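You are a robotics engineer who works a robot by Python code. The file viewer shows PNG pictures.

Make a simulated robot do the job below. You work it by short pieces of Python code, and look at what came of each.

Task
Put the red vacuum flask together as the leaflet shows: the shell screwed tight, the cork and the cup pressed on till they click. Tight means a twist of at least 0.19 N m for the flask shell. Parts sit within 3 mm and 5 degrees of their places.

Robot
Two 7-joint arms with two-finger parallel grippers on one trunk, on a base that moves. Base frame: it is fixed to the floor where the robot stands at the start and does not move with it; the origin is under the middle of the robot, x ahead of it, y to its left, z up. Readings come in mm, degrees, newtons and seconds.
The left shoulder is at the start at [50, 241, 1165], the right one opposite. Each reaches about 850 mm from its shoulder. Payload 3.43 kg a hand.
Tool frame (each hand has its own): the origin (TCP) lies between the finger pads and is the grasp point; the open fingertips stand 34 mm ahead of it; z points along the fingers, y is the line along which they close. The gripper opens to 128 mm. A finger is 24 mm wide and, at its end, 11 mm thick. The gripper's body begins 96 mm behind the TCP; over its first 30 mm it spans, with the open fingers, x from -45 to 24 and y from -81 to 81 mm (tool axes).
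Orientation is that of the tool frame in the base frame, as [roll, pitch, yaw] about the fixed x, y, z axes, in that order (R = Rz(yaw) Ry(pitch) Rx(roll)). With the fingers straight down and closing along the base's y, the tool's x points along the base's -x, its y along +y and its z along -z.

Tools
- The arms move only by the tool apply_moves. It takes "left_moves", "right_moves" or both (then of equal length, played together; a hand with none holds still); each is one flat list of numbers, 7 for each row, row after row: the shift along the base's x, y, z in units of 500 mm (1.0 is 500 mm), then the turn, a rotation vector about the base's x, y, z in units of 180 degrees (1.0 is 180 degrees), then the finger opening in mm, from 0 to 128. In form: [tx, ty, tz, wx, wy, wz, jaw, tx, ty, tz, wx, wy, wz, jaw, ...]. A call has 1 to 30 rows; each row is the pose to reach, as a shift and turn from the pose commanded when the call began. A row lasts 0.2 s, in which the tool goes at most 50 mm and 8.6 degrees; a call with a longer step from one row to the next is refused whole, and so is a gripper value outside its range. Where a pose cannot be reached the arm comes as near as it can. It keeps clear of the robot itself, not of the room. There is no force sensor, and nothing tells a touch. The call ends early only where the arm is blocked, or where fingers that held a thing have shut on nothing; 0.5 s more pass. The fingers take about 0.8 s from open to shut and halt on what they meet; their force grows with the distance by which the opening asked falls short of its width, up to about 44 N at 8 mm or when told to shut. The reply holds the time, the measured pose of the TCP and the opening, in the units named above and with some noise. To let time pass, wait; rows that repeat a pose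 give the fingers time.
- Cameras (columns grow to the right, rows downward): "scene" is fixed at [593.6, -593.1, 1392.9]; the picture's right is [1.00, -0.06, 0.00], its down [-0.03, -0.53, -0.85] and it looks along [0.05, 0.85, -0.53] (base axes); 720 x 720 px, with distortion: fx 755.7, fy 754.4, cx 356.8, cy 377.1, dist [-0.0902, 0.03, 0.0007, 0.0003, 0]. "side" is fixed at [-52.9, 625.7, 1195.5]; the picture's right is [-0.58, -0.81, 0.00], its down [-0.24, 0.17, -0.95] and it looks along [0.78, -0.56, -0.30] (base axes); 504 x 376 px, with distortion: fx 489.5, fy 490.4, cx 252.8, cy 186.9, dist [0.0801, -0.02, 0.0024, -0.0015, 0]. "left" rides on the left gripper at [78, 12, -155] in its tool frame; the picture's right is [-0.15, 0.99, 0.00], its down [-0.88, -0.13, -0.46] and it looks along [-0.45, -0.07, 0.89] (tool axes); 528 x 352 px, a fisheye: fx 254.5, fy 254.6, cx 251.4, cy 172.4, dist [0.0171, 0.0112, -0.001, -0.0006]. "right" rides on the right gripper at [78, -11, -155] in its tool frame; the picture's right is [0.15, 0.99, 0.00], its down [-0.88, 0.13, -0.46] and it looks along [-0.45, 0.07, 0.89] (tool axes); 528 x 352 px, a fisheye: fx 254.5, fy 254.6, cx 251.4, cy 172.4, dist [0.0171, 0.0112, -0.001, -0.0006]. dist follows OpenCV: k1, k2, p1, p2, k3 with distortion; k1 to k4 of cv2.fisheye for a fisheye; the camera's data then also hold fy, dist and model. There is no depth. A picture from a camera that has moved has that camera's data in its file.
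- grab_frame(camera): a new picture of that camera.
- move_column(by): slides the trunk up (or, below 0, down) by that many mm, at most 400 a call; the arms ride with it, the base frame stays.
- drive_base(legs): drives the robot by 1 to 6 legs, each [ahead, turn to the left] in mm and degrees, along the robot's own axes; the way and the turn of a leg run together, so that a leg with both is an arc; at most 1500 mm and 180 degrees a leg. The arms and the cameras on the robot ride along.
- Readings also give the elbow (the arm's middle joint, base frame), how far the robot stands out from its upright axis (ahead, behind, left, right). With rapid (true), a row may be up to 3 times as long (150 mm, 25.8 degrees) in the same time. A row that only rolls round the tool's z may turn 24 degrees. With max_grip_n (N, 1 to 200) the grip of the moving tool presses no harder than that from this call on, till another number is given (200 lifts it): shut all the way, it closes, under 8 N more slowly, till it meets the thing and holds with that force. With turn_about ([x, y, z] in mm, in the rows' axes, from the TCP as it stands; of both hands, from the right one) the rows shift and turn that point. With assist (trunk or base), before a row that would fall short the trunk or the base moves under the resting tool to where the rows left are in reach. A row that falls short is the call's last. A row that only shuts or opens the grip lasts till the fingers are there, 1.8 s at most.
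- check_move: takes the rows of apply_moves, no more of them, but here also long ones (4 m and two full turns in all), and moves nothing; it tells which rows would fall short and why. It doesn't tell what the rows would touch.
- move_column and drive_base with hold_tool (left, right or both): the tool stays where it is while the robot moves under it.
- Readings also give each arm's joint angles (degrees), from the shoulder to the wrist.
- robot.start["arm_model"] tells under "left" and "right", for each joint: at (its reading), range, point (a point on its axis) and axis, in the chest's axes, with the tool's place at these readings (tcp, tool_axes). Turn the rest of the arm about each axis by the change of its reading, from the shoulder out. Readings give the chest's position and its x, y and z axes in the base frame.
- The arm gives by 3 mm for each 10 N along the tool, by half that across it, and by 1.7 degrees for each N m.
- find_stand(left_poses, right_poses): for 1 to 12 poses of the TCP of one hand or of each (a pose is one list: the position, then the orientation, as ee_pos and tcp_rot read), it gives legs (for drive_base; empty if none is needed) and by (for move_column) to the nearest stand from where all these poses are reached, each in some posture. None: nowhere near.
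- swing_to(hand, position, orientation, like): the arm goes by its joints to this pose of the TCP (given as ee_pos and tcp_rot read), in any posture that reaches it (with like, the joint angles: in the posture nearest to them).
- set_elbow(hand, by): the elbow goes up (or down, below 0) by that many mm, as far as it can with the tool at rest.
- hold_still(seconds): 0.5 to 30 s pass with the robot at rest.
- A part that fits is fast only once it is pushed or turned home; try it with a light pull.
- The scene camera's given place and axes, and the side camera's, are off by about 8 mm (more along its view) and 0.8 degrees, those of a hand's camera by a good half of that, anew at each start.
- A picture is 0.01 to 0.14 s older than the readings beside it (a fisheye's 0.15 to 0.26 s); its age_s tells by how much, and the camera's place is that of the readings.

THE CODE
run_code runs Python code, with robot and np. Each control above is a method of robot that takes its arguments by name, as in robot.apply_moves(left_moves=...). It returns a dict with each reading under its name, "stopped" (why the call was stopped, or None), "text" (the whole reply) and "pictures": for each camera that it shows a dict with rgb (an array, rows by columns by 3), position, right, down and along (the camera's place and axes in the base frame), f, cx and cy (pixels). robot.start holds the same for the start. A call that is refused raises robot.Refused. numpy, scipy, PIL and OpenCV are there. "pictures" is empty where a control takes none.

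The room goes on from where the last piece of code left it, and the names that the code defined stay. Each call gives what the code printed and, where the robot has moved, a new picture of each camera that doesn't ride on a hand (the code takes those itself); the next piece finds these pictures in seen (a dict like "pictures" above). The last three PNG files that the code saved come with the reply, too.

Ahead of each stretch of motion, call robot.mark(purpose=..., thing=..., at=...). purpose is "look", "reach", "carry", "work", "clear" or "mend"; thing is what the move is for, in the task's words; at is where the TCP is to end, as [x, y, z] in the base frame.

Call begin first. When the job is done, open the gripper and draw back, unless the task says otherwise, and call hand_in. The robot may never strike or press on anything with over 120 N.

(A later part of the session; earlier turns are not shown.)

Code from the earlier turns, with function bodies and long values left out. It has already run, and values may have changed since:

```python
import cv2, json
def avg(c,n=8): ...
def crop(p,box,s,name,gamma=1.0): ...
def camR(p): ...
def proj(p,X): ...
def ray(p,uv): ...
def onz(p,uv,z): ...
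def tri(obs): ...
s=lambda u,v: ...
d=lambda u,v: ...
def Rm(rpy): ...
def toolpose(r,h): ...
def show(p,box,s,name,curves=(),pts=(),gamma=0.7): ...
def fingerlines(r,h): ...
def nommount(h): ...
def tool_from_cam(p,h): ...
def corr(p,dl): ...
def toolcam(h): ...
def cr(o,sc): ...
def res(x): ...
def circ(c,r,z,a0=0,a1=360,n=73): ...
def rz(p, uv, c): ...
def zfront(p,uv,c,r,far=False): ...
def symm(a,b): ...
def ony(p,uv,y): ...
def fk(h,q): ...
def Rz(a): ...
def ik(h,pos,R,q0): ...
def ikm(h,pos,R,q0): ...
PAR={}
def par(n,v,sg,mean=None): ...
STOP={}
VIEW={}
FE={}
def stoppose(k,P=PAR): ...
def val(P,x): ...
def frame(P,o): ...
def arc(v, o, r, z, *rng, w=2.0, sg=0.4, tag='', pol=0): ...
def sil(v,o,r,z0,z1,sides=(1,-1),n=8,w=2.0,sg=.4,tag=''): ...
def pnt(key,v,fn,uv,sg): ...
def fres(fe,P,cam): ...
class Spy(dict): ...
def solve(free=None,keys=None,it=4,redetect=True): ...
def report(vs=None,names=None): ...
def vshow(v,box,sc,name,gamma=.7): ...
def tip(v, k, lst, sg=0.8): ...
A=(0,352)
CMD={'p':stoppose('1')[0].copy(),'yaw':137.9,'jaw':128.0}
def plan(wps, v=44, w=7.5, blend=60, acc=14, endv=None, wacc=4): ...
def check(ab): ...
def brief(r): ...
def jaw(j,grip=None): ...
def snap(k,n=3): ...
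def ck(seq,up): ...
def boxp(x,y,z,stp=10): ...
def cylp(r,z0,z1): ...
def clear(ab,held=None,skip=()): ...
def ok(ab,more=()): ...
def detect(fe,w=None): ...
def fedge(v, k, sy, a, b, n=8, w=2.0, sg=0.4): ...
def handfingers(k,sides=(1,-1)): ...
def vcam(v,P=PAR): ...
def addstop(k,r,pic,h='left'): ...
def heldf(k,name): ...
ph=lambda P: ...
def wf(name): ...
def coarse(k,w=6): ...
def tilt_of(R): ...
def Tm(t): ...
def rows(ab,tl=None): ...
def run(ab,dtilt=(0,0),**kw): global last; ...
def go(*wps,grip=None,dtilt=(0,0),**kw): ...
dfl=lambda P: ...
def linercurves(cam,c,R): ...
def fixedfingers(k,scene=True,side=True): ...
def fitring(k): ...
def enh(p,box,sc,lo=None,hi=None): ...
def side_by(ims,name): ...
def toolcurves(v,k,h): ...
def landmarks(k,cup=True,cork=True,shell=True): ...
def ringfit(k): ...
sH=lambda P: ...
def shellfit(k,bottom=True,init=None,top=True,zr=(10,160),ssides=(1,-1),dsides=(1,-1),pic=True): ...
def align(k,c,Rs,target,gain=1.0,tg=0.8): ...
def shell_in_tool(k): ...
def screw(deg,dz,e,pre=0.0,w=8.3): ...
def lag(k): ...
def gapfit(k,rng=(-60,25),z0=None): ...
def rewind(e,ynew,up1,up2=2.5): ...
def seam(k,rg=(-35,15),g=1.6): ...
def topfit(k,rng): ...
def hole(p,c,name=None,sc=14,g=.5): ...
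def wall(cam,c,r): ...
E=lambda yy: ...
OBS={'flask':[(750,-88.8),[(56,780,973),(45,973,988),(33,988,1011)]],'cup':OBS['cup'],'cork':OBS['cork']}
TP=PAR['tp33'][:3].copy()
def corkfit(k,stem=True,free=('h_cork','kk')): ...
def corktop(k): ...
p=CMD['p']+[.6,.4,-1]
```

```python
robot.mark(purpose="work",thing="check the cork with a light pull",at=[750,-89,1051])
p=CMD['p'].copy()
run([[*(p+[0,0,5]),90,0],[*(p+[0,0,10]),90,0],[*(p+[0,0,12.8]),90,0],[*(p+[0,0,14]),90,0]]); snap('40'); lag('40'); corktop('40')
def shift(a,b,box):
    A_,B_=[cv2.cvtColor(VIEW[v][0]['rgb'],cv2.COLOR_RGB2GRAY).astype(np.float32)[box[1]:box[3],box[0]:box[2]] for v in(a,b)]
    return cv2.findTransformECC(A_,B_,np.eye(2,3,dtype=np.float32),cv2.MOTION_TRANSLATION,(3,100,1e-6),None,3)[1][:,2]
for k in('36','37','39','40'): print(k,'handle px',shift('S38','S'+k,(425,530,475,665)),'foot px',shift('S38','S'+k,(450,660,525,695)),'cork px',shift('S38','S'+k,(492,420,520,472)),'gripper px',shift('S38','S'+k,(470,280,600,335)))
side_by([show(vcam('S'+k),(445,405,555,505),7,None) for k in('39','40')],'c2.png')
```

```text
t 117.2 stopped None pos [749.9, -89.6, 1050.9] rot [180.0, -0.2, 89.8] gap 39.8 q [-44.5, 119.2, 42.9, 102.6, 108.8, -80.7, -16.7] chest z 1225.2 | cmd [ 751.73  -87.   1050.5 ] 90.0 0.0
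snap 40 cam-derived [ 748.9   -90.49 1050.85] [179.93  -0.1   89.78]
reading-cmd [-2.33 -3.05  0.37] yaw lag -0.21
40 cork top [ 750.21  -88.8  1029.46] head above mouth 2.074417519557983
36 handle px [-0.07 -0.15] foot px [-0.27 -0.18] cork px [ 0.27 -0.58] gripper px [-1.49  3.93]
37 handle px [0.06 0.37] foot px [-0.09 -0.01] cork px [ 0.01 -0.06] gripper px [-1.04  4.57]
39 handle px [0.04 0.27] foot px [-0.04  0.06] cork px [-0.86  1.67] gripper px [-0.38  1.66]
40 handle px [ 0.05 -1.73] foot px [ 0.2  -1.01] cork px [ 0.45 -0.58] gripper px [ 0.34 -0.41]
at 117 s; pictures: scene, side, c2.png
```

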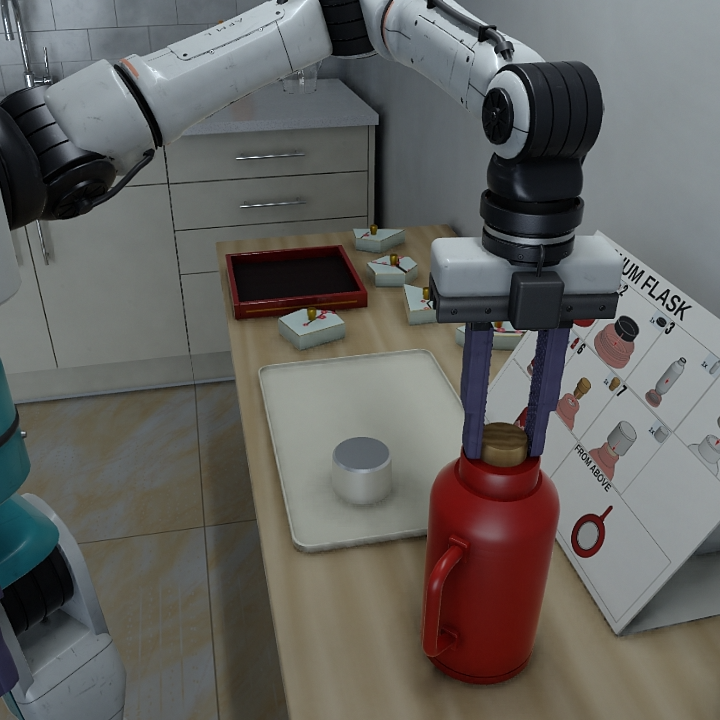

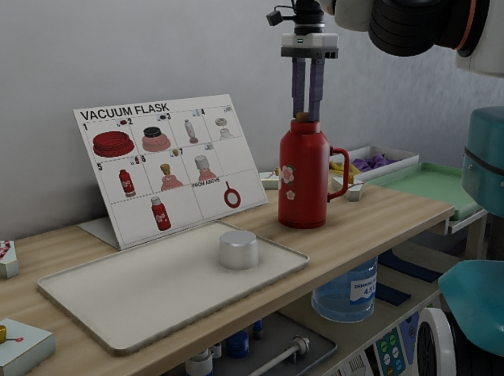

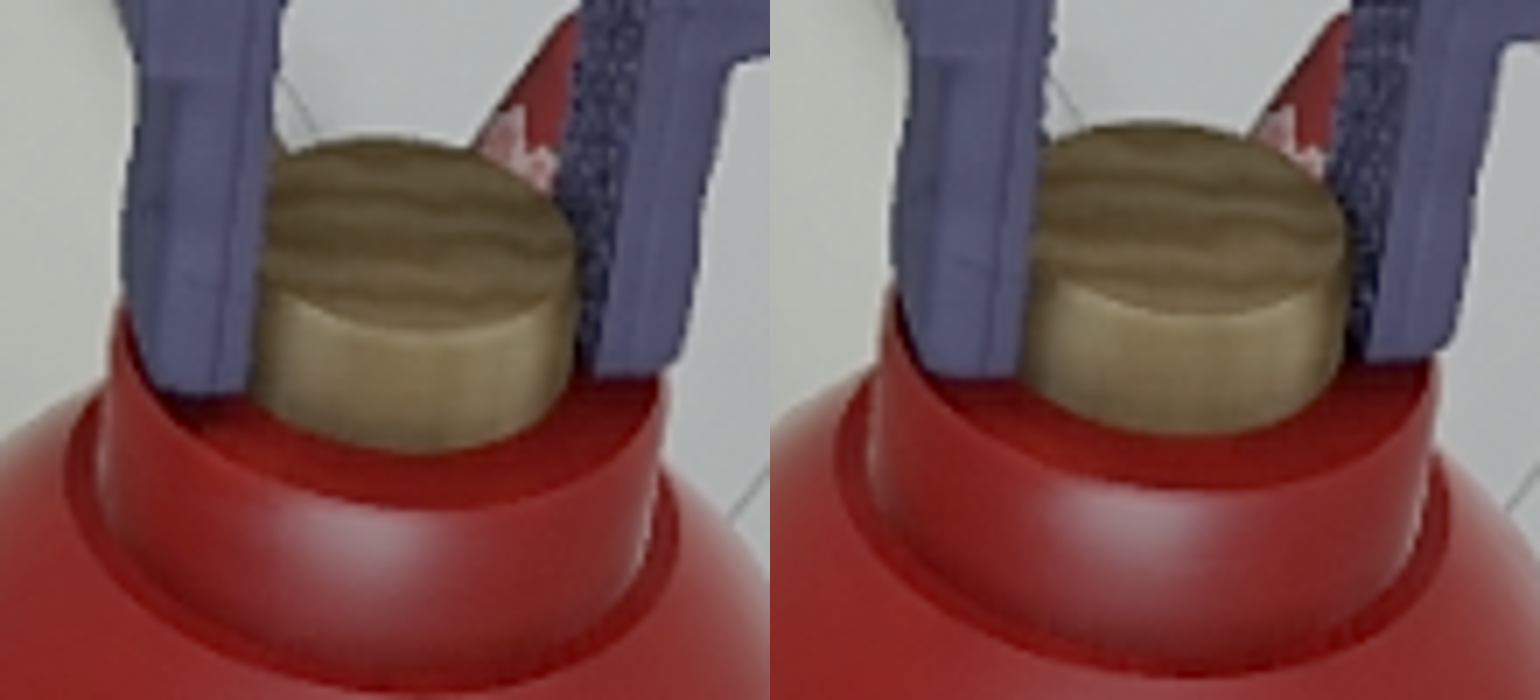

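```python
OBS={'flask':[(750,-88.8),[(56,780,973),(45,973,988),(33,988,1011),(21,1011,1028)]],'cup':OBS['cup']}
cx_,cy_=PAR['cup']; p=CMD['p']-[0,0,4]
rel=np.array([[*(CMD['p']-[0,0,2]),90,0],[*p,90,0],[*p,90,66]])
sv=dict(CMD); CMD.update(p=p,jaw=66)
ab=plan([(p[0],p[1],1085,90,72),(700,70,1070,90,90),(cx_+2,cy_+2,915,90,94),(cx_+2,cy_+2,882,90,94)],blend=[22,80,20]); cl=clear(ab); print(cl); CMD.update(sv)
if ok(np.r_[rel,ab],[(cx_,cy_,830,90,80),(cx_,cy_,880,90,80),(720,60,1110,90,50),(750,-89,1110,90,50),(750,-89,1025,90,50)]):
    robot.mark(purpose="clear",thing="cork",at=[750,-89,1085])
    run(rel)
    robot.mark(purpose="reach",thing="cup",at=[653,155,830])
    run(ab); snap('41'); c=vcam('L41'); show(c,(0,0,528,352),2,'c1.png',[proj(c,circ(PAR['cup'],33.3,PAR['c_zt'][0]))]); gapfit('41',(15,55)); corktop('41')
```

```text
{'flask': 2, 'cup': 18, 'leaflet': 148}
16 every row is in reach
t 118.9 stopped None pos [750.3, -89.4, 1048.4] rot [180.0, -0.1, 89.8] gap 66.0 q [-44.8, 119.0, 42.6, 102.8, 108.5, -80.2, -16.7] chest z 1225.3 | cmd [ 751.73  -87.   1046.5 ] 90.0 66.0
t 122.0 stopped None pos [654.7, 157.5, 881.8] rot [-179.8, -0.1, 89.8] gap 91.9 q [-51.8, 47.6, 48.8, 127.1, 63.9, -96.6, -45.7] chest z 1225.6 | cmd [655.   157.49 882.  ] 90.0 94.0
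snap 41 cam-derived [653.01 157.07 882.2 ] [-179.94   -0.08   89.76]
41 base [750.61 -88.45] [('S', '789.8', '792.2', '2.4', '0.53'), ('D', '789.8', '792.8', '3.0', '0.49')]
41 cork top [ 750.75  -88.8  1027.62] head above mouth 0.24349207118166305
at 122 s; pictures: scene, side, c1.png
```

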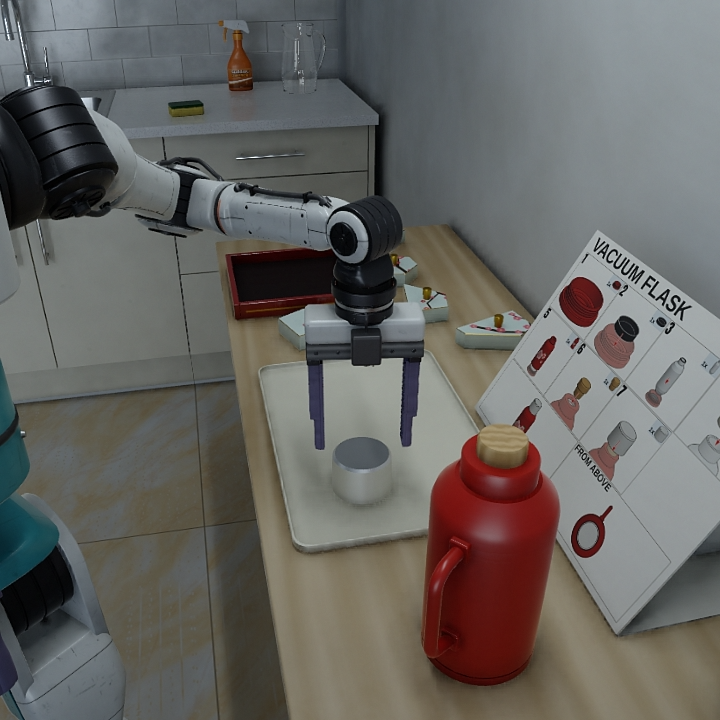

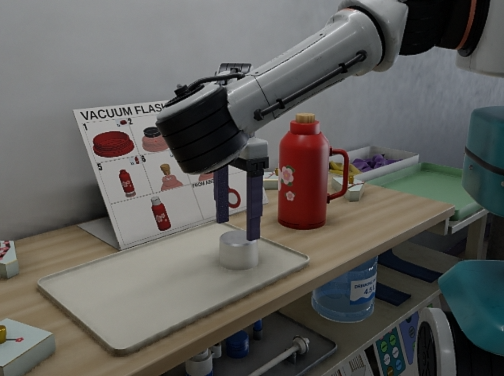

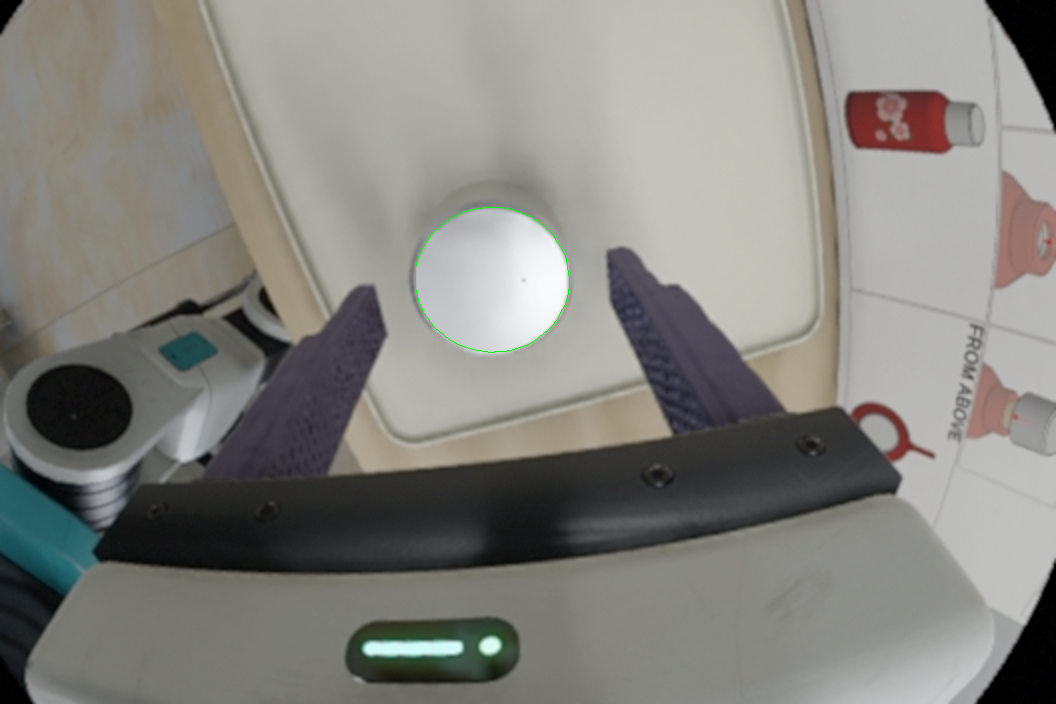

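```python
k='41'; handfingers(k); arc('L41','cup','c_rt','c_zt',A,w=3,pol=-1)
for sy in(1,-1): fedge('S41',k,sy,(-1,0,None),(-1,1,None),n=4,w=2.5)
fedge('D41',k,-1,(1,1,None),(-1,1,None),n=4); fedge('D41',k,1,(-1,0,None),(-1,0,-40))
solve(['st_41'],[q for q in FE if q[0]=='L41' or q[:2] in(('D41','fin'),('S41','fin'))],it=6); t,R=stoppose(k); print(t,tilt_of(R),PAR['st_41'])
dv=np.r_[PAR['cup'],831.0]-t; print(dv); assert np.abs(dv[:2]).max()<5
go((*(CMD['p']+dv*[.8,.8,1]),90,86),dtilt=-tilt_of(R)*.6,acc=9,endv=5); jaw(0,grip=35); snap('42')
show(vcam('L42'),(150,80,340,230),5,'c1.png'); show(vcam('S42'),(305,410,425,520),7,'c2.png')
```

```text
[654.06 157.4  881.48] [ 0.23 -0.06] [ 0.2   0.11 -0.52  0.13 -0.19 -0.16]
[ -1.05  -1.9  -50.48]
t 123.7 stopped None pos [652.3, 154.2, 831.6] rot [-179.7, -0.2, 89.8] gap 85.9 q [-50.6, 46.8, 39.3, 123.0, 58.0, -89.2, -46.2] chest z 1225.6 | cmd [654.16 155.97 831.52] 90.0 86.0
t 124.5 stopped None pos [652.4, 154.2, 831.6] rot [-179.7, -0.2, 89.8] gap 72.2 q [-50.6, 46.8, 39.3, 123.1, 57.9, -89.2, -46.2] chest z 1225.6 | cmd [654.16 155.97 831.52] 90.0 0.0
snap 42 cam-derived [652.11 153.23 832.77] [-179.76   -0.13   89.68]
at 125 s; pictures: scene, side, c1.png, c2.png
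```

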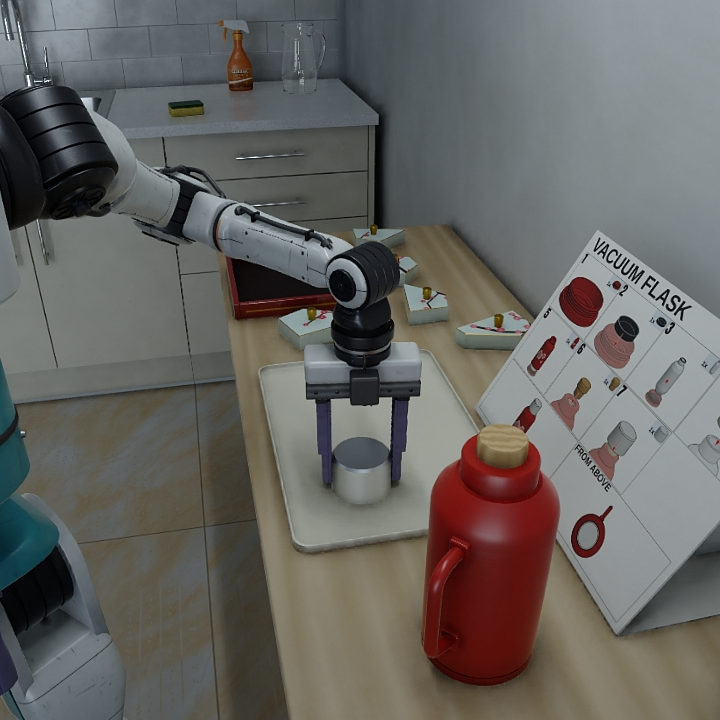

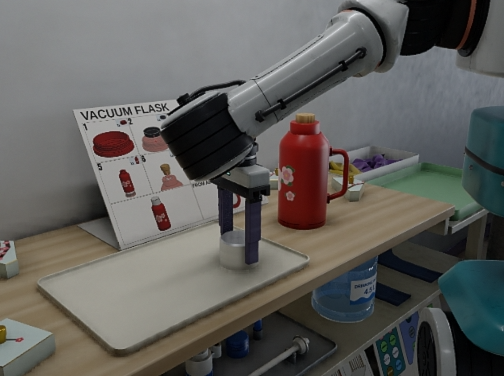

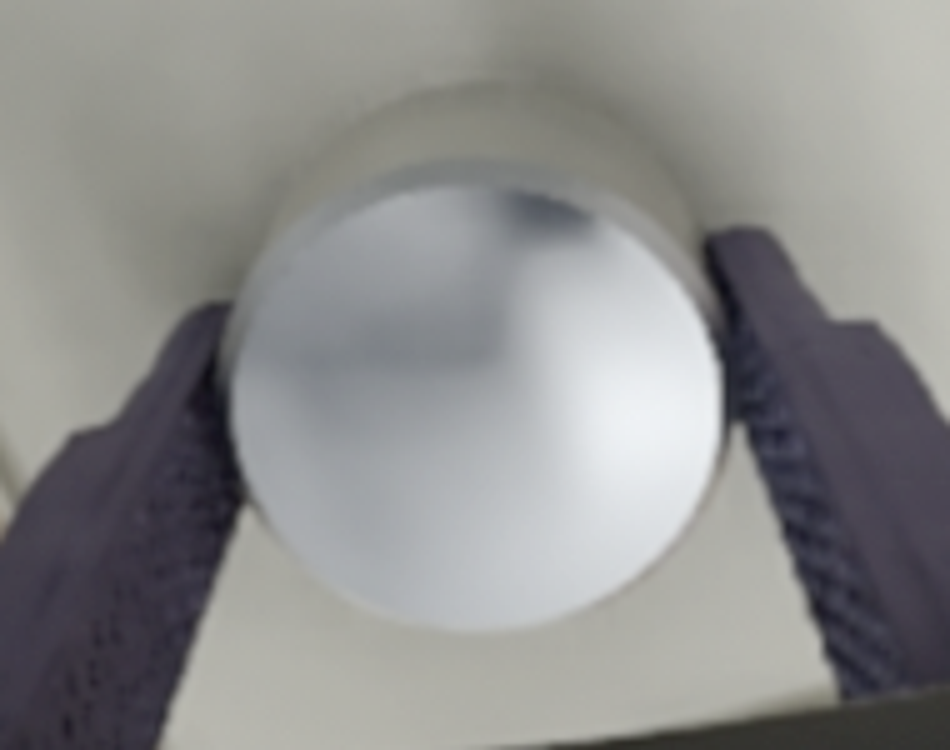

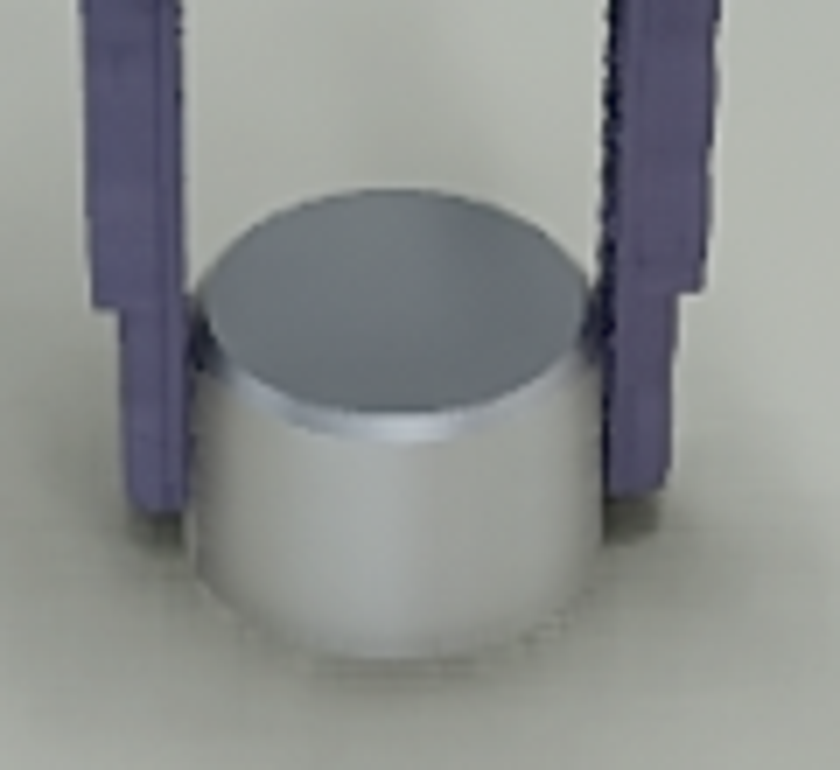

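```python
FC=PAR['bs41'].copy(); OBS['flask'][0]=tuple(FC); p0=CMD['p'].copy(); CH=cylp(37,-1,49)
robot.mark(purpose="carry",thing="cup onto the flask's neck",at=[751,-89,1036])
for wp in ([(p0[0],p0[1],880,90,0),(720,50,1115,90,0),(FC[0]+1.5,FC[1]+1,1108,90,0),(FC[0]+1.5,FC[1]+1,1066,90,0)],[(p0[0]+5,p0[1],890,90,0),(690,70,1120,90,0),(FC[0]+1.5,FC[1]+1,1108,90,0),(FC[0]+1.5,FC[1]+1,1066,90,0)]):
    ab=plan(wp,blend=[35,80,16],v=42,acc=11,endv=7); cl=clear(ab,CH,skip=['cup']); print(cl)
    if ok(ab,[(750,-89,1020,90,0)]):
        run(ab); snap('43'); show(vcam('L43'),(150,60,340,230),5,'c1.png'); show(vcam('S43'),(435,355,575,505),7,'c2.png'); show(vcam('D43'),(275,80,335,145),14,'c3.png'); break
```

```text
{'flask': 4, 'leaflet': 136}
17 every row is in reach
t 128.2 stopped None pos [749.9, -89.5, 1066.1] rot [-179.8, -0.2, 89.8] gap 72.1 q [-50.2, 116.6, 53.6, 101.7, 106.4, -87.2, -15.8] chest z 1225.1 | cmd [ 752.11  -87.45 1066.  ] 90.0 0.0
snap 43 cam-derived [ 749.15  -90.22 1067.93] [-179.76   -0.09   89.78]
at 128 s; pictures: scene, side, c1.png, c2.png, c3.png
```

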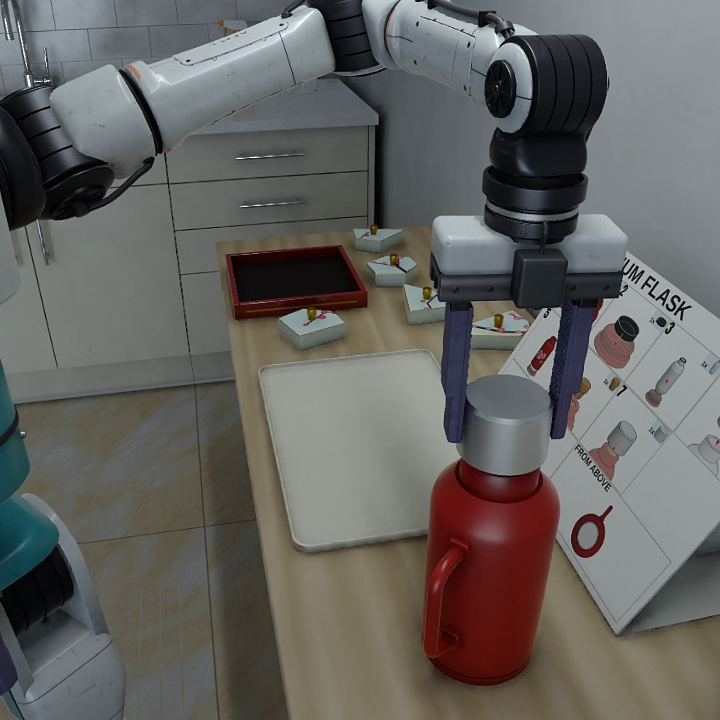

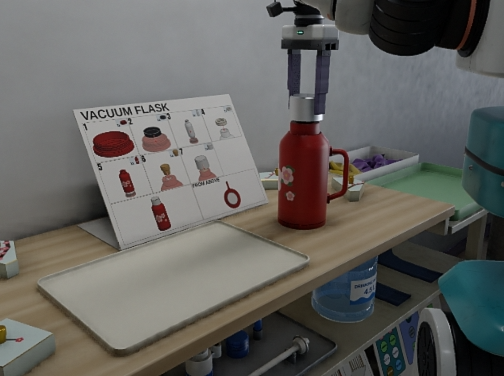

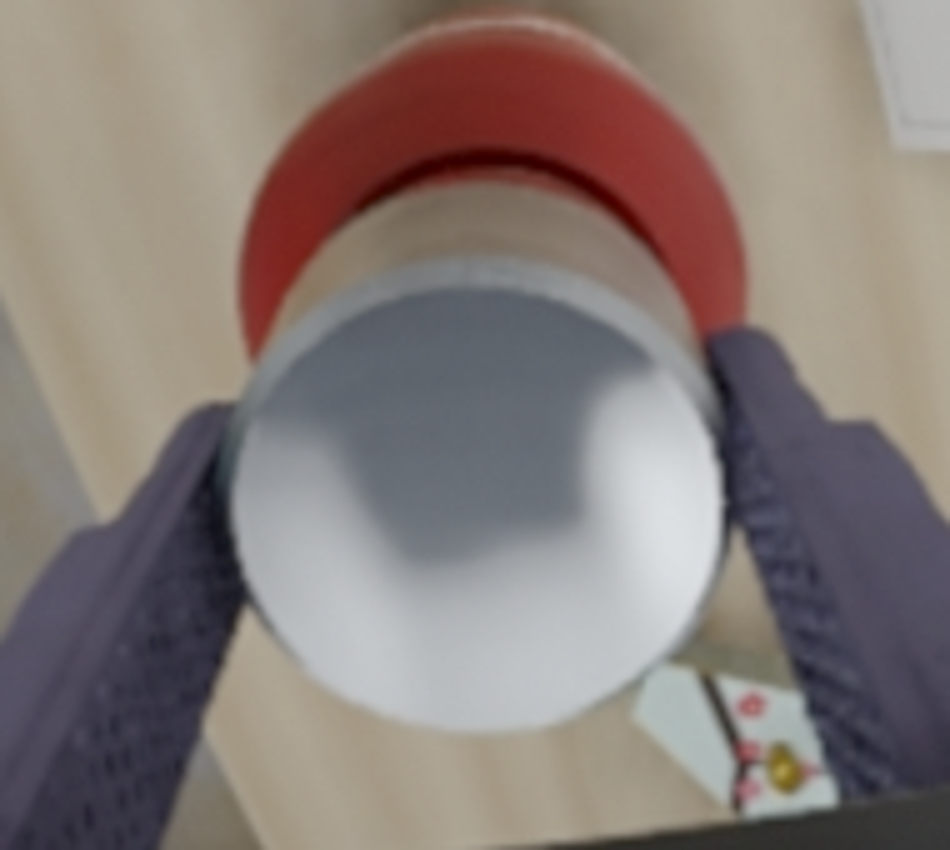

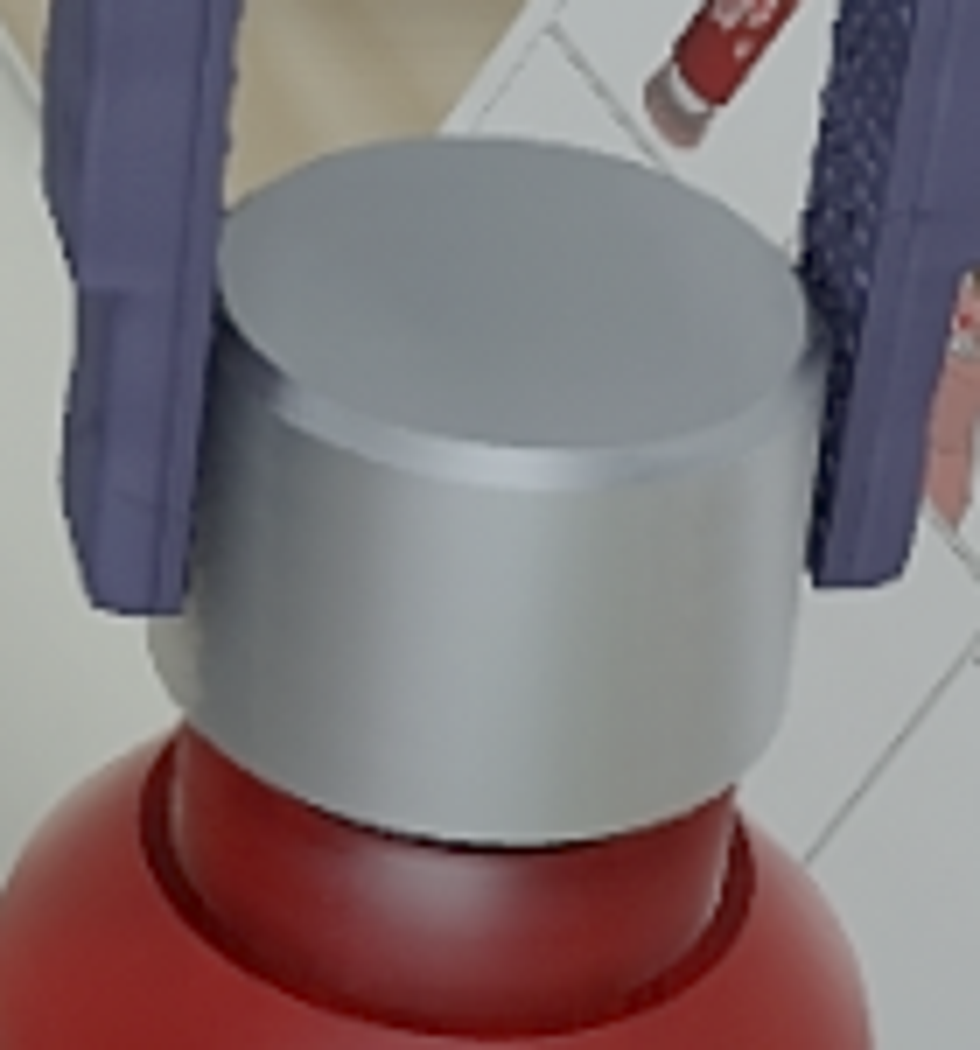

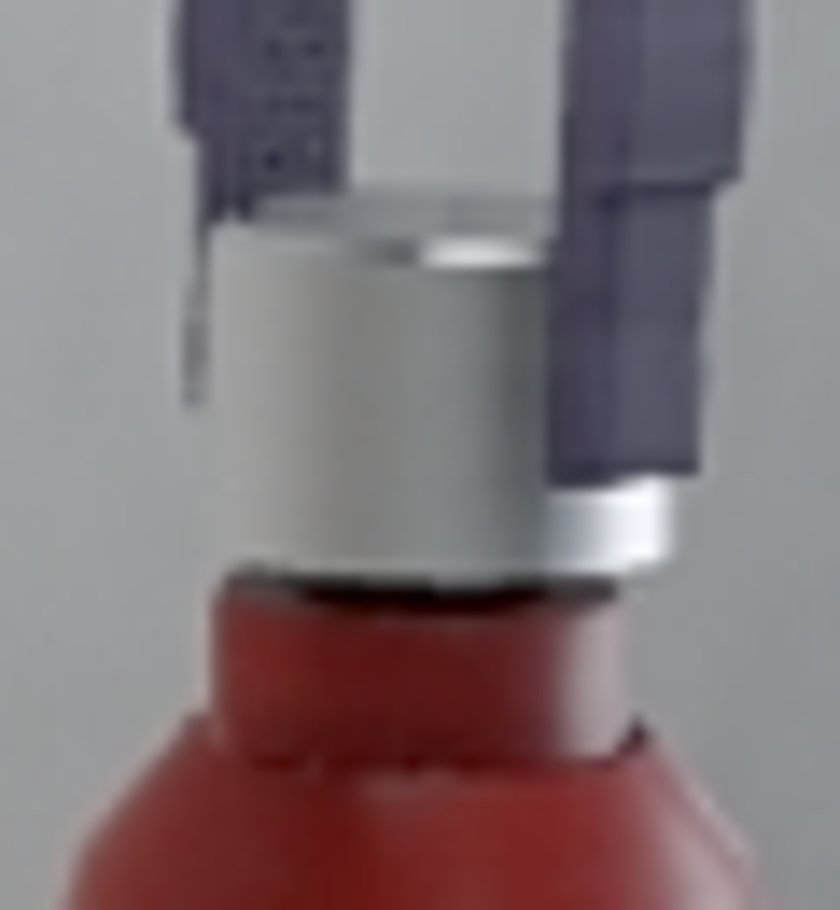

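```python
par('h_cup',[1,0,48.5,0,0],[3,.4,2,.5,1.0]); par('cc',[36.3,49.3],[.2,.7]); par('fl',FC,.3); par('ledge',[36.2,987.4],[.7,1])
def cupfit(k,ledge=True,free=('h_cup','cc','ledge')):
    hf=heldf(k,'h_cup'); C=lambda i:(lambda P:P['cc'][i]); G=lambda i:(lambda P:P['ledge'][i])
    for w in(4,2):
        arc('S'+k,hf,C(0),0,(-60,60),w=w,tag='a'); arc('L'+k,hf,C(0),0,(-60,60),w=w,tag='a'); arc('D'+k,hf,C(0),0,(-50,50),w=2,tag='a',sg=.6)
        arc('S'+k,hf,'c_rt',C(1),(130,230),w=w,tag='c'); arc('L'+k,hf,'c_rt',C(1),(-40,40),(150,210),w=w,tag='c')
        if ledge: arc('S'+k,'fl',G(0),G(1),(-90,90),w=2,pol=1,tag='l'); arc('L'+k,'fl',G(0),G(1),(-35,45),w=min(w,3),pol=1,tag='l')
        for sy in(1,-1): fedge('S'+k,k,sy,(-1,0,None),(-1,1,None),n=4,w=w)
        fedge('D'+k,k,-1,(1,1,None),(-1,1,None),n=4)
        solve(['st_'+k,*free],[q for q in FE if q[0][1:]==k],it=6)
    c,Rk=hf(PAR); t,R=stoppose(k); print('cup rim',c,tilt_of(Rk),'tcp',t,tilt_of(R),PAR['h_cup'],PAR['cc'],PAR['ledge']); return c,Rk
c,Rk=cupfit('43'); report(['L43','S43','D43'],['st_43']); print('flask',FC); lag('43')
vshow('L43',(150,60,340,230),5,'c1.png'); vshow('S43',(435,355,575,505),6,'c2.png')
```

```text
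cup rim [ 749.64  -89.39 1018.54] [0.48 0.08] tcp [ 749.73  -89.39 1067.71] [-0.43  0.31] [ 0.37  0.17 49.16  0.23  0.91] [37.03 49.89] [ 36.79 988.44]
('S43', 'held', '', '', 'a') 16 / 16 mean -0.09 rms 0.41
('L43', 'held', '', '', 'a') 16 / 16 mean -0.27 rms 0.37
('D43', 'held', '', '', 'a') 13 / 13 mean -0.01 rms 0.14
('S43', 'held', 'c_rt', '', 'c') 13 / 13 mean 0.08 rms 0.13
('L43', 'held', 'c_rt', '', 'c') 19 / 19 mean -0.47 rms 0.72
('S43', 'fl', '', '', 'l') 23 / 23 mean -0.01 rms 0.18
('L43', 'fl', '', '', 'l') 11 / 11 mean 0.00 rms 0.13
('S43', 'fin', 1, (-1, 0, None), (-1, 1, None)) 4 / 4 mean 0.20 rms 0.28
('S43', 'fin', -1, (-1, 0, None), (-1, 1, None)) 4 / 4 mean -0.17 rms 0.41
('D43', 'fin', -1, (1, 1, None), (-1, 1, None)) 4 / 4 mean 0.07 rms 0.16
st_43 [ 0.21  0.48  0.69 -0.58  0.09  0.26] ±0.32
flask [750.61 -88.45]
reading-cmd [-2.58 -2.42  1.02] yaw lag -0.21
at 128 s; pictures: c1.png, c2.png
```

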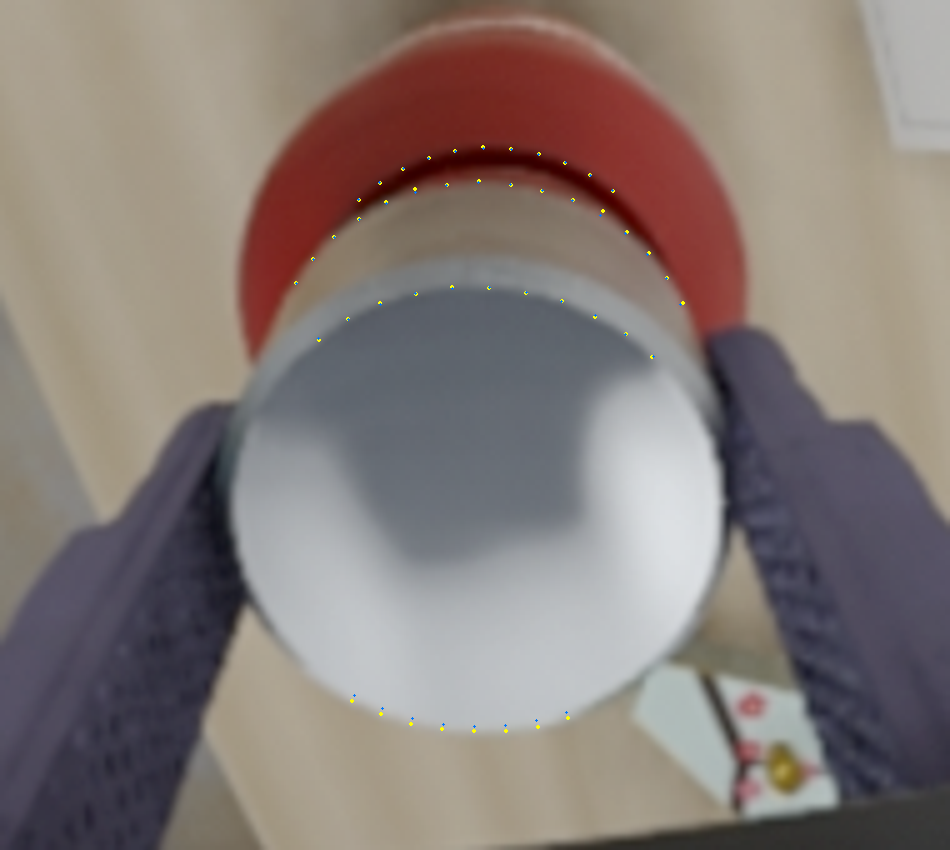

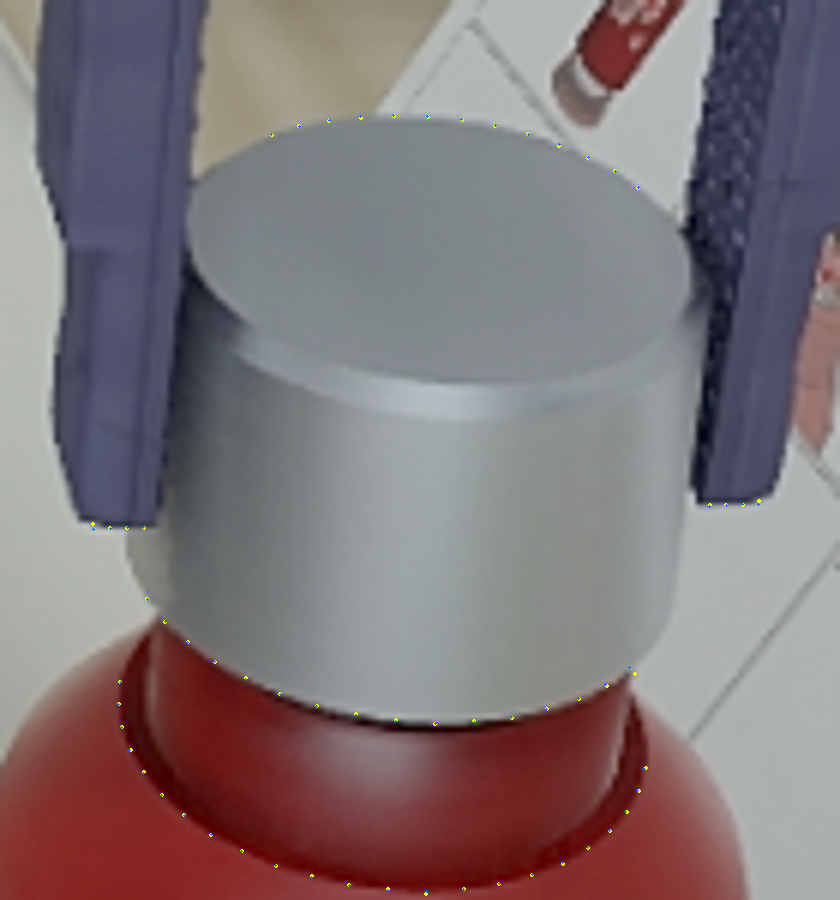

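```python
p=CMD['p']+[.9,.9,0]
run([[*(p-[0,0,dz]),90,0] for dz in(1.5,4.5,8,11.5,14)]); snap('44'); lag('44')
dz=STOP['44'][0][2]-CMD['p'][2]; k='44'
if dz<4.5:
    go((*(CMD['p']-[0,0,17]),90,0),v=6,acc=4,endv=2); snap('45'); lag('45'); k='45'
c,Rk=cupfit(k,ledge=False,free=())
vshow('S'+k,(435,385,575,525),7,'c2.png')
```

```text
t 129.7 stopped None pos [751.0, -88.9, 1052.6] rot [-179.7, -0.2, 89.8] gap 72.1 q [-48.6, 117.3, 48.8, 102.0, 106.9, -83.7, -16.5] chest z 1223.7 | cmd [ 753.01  -86.55 1052.  ] 90.0 0.0
snap 44 cam-derived [ 750.88  -88.41 1052.82] [-179.79   -0.16   89.74]
reading-cmd [-2.07 -2.11  0.71] yaw lag -0.23
t 130.9 stopped None pos [752.8, -89.3, 1036.8] rot [-179.7, -0.1, 89.8] gap 72.1 q [-50.0, 117.1, 47.8, 102.3, 106.0, -81.6, -16.5] chest z 1223.7 | cmd [ 753.01  -86.55 1035.  ] 90.0 0.0
snap 45 cam-derived [ 750.46  -89.26 1037.86] [-179.75   -0.14   89.73]
reading-cmd [-1.38 -2.74  2.33] yaw lag -0.24
cup rim [751.55 -87.92 988.75] [0.68 0.19] tcp [ 751.74  -88.08 1037.92] [-0.23  0.42] [ 0.37  0.17 49.16  0.23  0.91] [37.03 49.89] [ 36.79 988.44]
at 131 s; pictures: scene, side, c2.png
```

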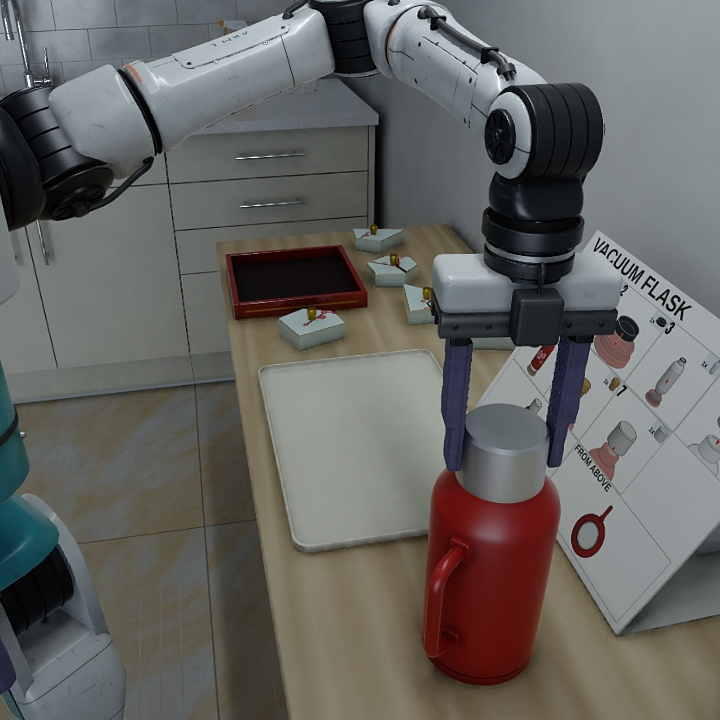

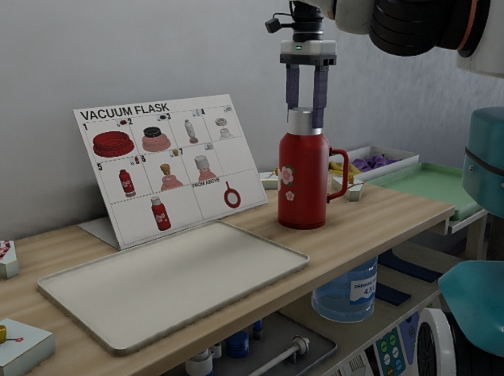

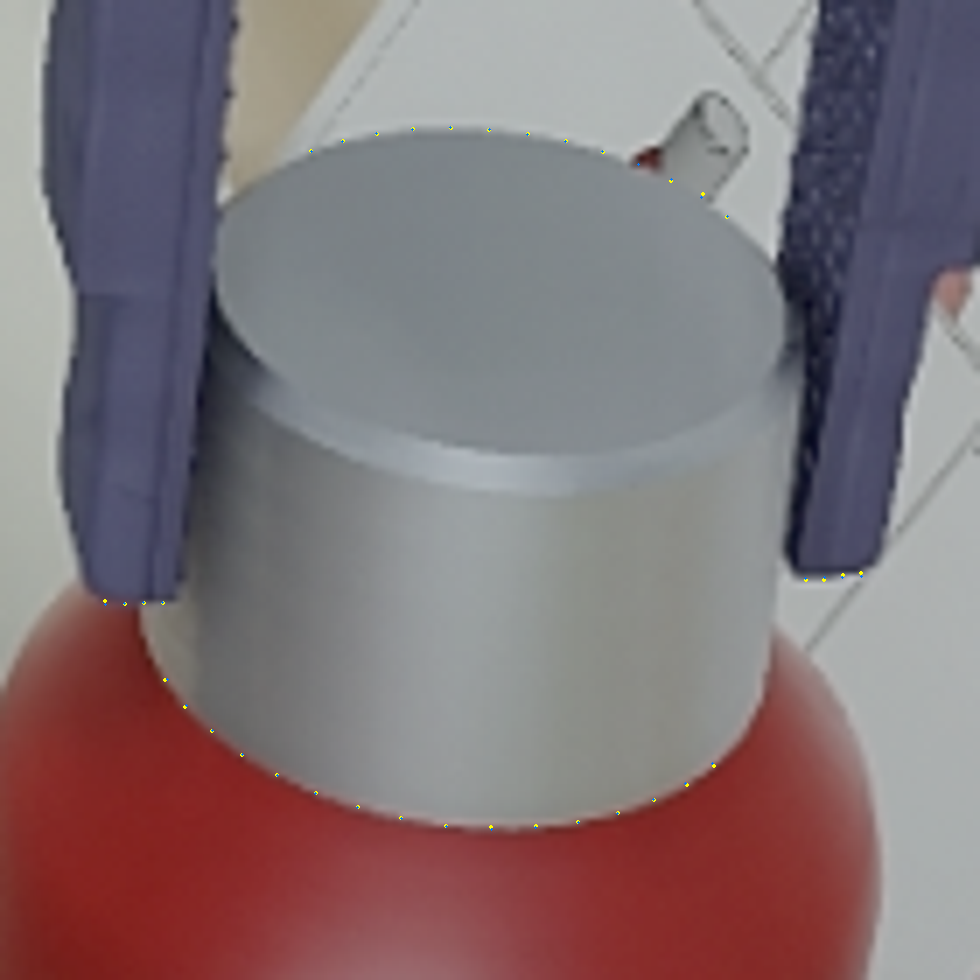

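```python
robot.mark(purpose="work",thing="press the cup on till it clicks",at=[751,-88,1036])
p=CMD['p']+[-.7,-.3,0]
run([[*(p-[0,0,dz]),90,0] for dz in(2.5,6,8.5,10)],max_grip_n=200); snap('46'); lag('46')
robot.mark(purpose="work",thing="check the cup with a light pull",at=[751,-88,1039])
up=STOP['46'][0][2]-CMD['p'][2]+1.2; print(up); p=CMD['p'].copy()
run([[*(p+[0,0,up*u]),90,0] for u in(.35,.7,.92,1)]); snap('47'); lag('47')
for k in('45','46','47'): print(k,'handle px',shift('S44','S'+k,(425,530,475,665)),'foot px',shift('S44','S'+k,(450,660,525,695)),'cup rim px vs 45',shift('S45','S'+k,(465,485,540,512)),'gripper px vs 45',shift('S45','S'+k,(470,290,600,345)))
side_by([show(vcam('S'+k),(440,395,570,525),6,None) for k in('46','47')],'c2.png')
```

```text
t 132.1 stopped None pos [750.0, -89.6, 1037.0] rot [180.0, -0.2, 89.8] gap 72.1 q [-47.8, 118.7, 44.3, 102.2, 107.2, -79.7, -16.7] chest z 1223.9 | cmd [ 752.31  -86.85 1025.  ] 90.0 0.0
snap 46 cam-derived [ 749.59  -90.56 1037.96] [-179.99   -0.25   89.71]
reading-cmd [-2.52 -3.23 12.48] yaw lag -0.24
13.680661725438494
t 133.1 stopped None pos [750.1, -88.0, 1036.7] rot [180.0, -0.1, 89.8] gap 72.1 q [-47.0, 118.2, 44.0, 103.0, 107.1, -79.9, -16.4] chest z 1223.2 | cmd [ 752.31  -86.85 1038.68] 90.0 0.0
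snap 47 cam-derived [ 750.49  -87.55 1037.58] [179.9   -0.08  89.8 ]
reading-cmd [-2.02 -0.93 -1.54] yaw lag -0.20
45 handle px [ 0.38 -0.32] foot px [ 0.15 -0.12] cup rim px vs 45 [-0.  0.] gripper px vs 45 [-0.  0.]
46 handle px [0.06 0.48] foot px [0.1  0.03] cup rim px vs 45 [-0.83  1.28] gripper px vs 45 [-1.67  1.5 ]
47 handle px [-0.07 -0.23] foot px [ 0.08 -0.09] cup rim px vs 45 [-1.15  0.37] gripper px vs 45 [-2.09  0.22]
at 133 s; pictures: scene, side, c2.png
```

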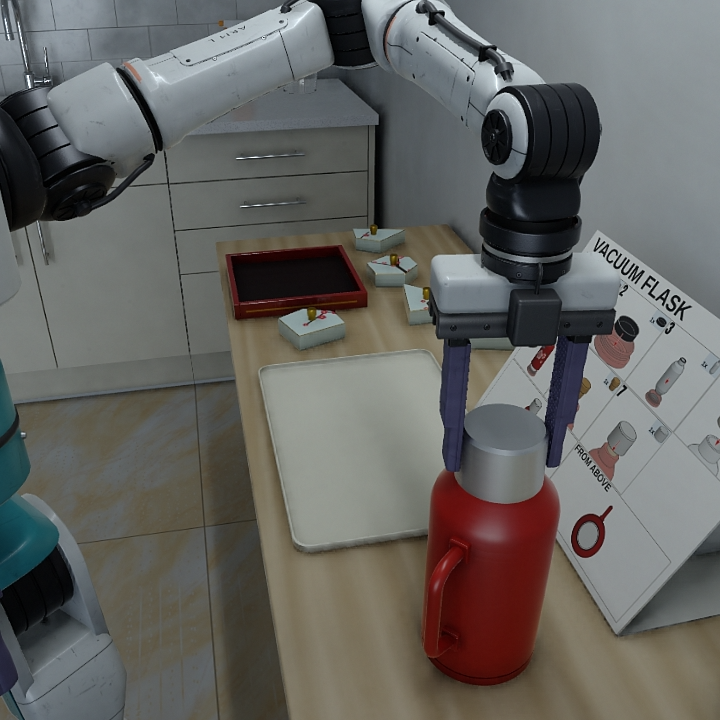

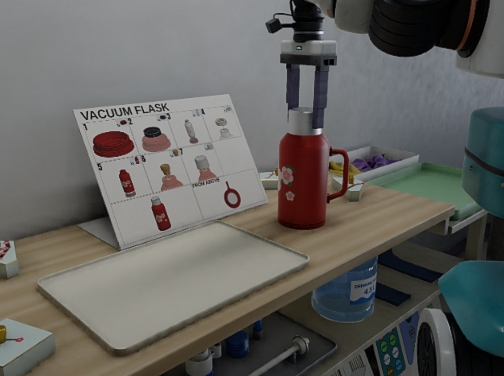

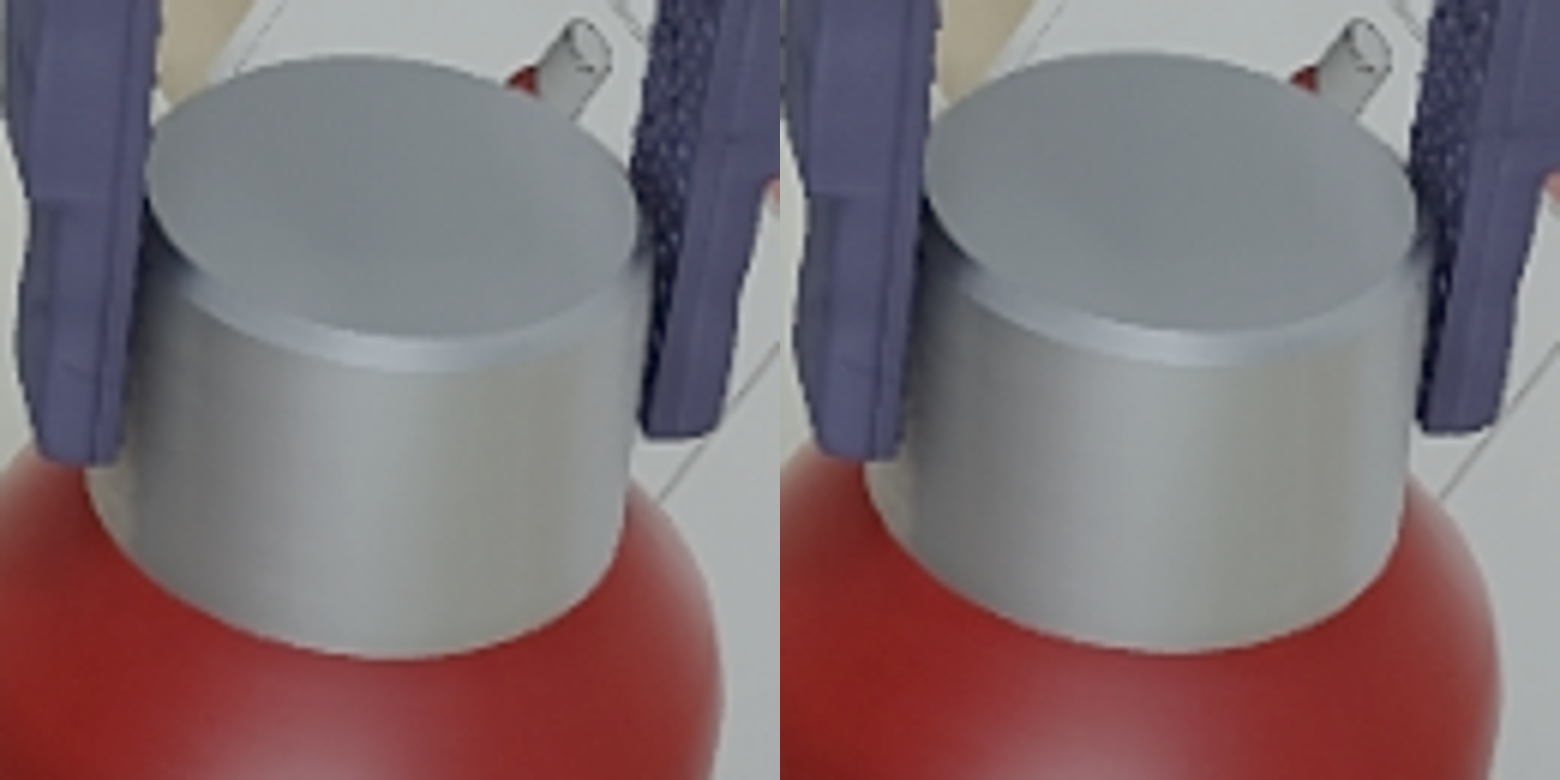

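```python
p=CMD['p'].copy()
run([[*(p+[0,0,u]),90,0] for u in(1.4,2.6)]); snap('48'); lag('48')
for k in('47','48'): print(k,'handle px',shift('S44','S'+k,(425,530,475,665)),'foot px',shift('S44','S'+k,(450,660,525,695)),'cup rim px vs 45',shift('S45','S'+k,(465,485,540,512)),'gripper px vs 45',shift('S45','S'+k,(470,290,600,345)))
side_by([show(vcam('S'+k),(410,395,570,700),3,None) for k in('47','48')],'c2.png')
```

```text
t 133.9 stopped None pos [751.6, -88.7, 1040.1] rot [179.8, -0.1, 89.8] gap 72.1 q [-46.7, 118.3, 44.1, 103.0, 107.1, -80.1, -16.3] chest z 1223.4 | cmd [ 752.31  -86.85 1041.28] 90.0 0.0
snap 48 cam-derived [ 750.58  -88.17 1040.77] [179.8    0.01  89.74]
reading-cmd [-1.22 -1.59 -0.84] yaw lag -0.23
47 handle px [-0.07 -0.23] foot px [ 0.08 -0.09] cup rim px vs 45 [-1.15  0.37] gripper px vs 45 [-2.09  0.22]
48 handle px [ 1.41 -1.74] foot px [ 2.1  -0.47] cup rim px vs 45 [-0.05 -1.43] gripper px vs 45 [-1.32 -2.43]
at 134 s; pictures: scene, side, c2.png
```

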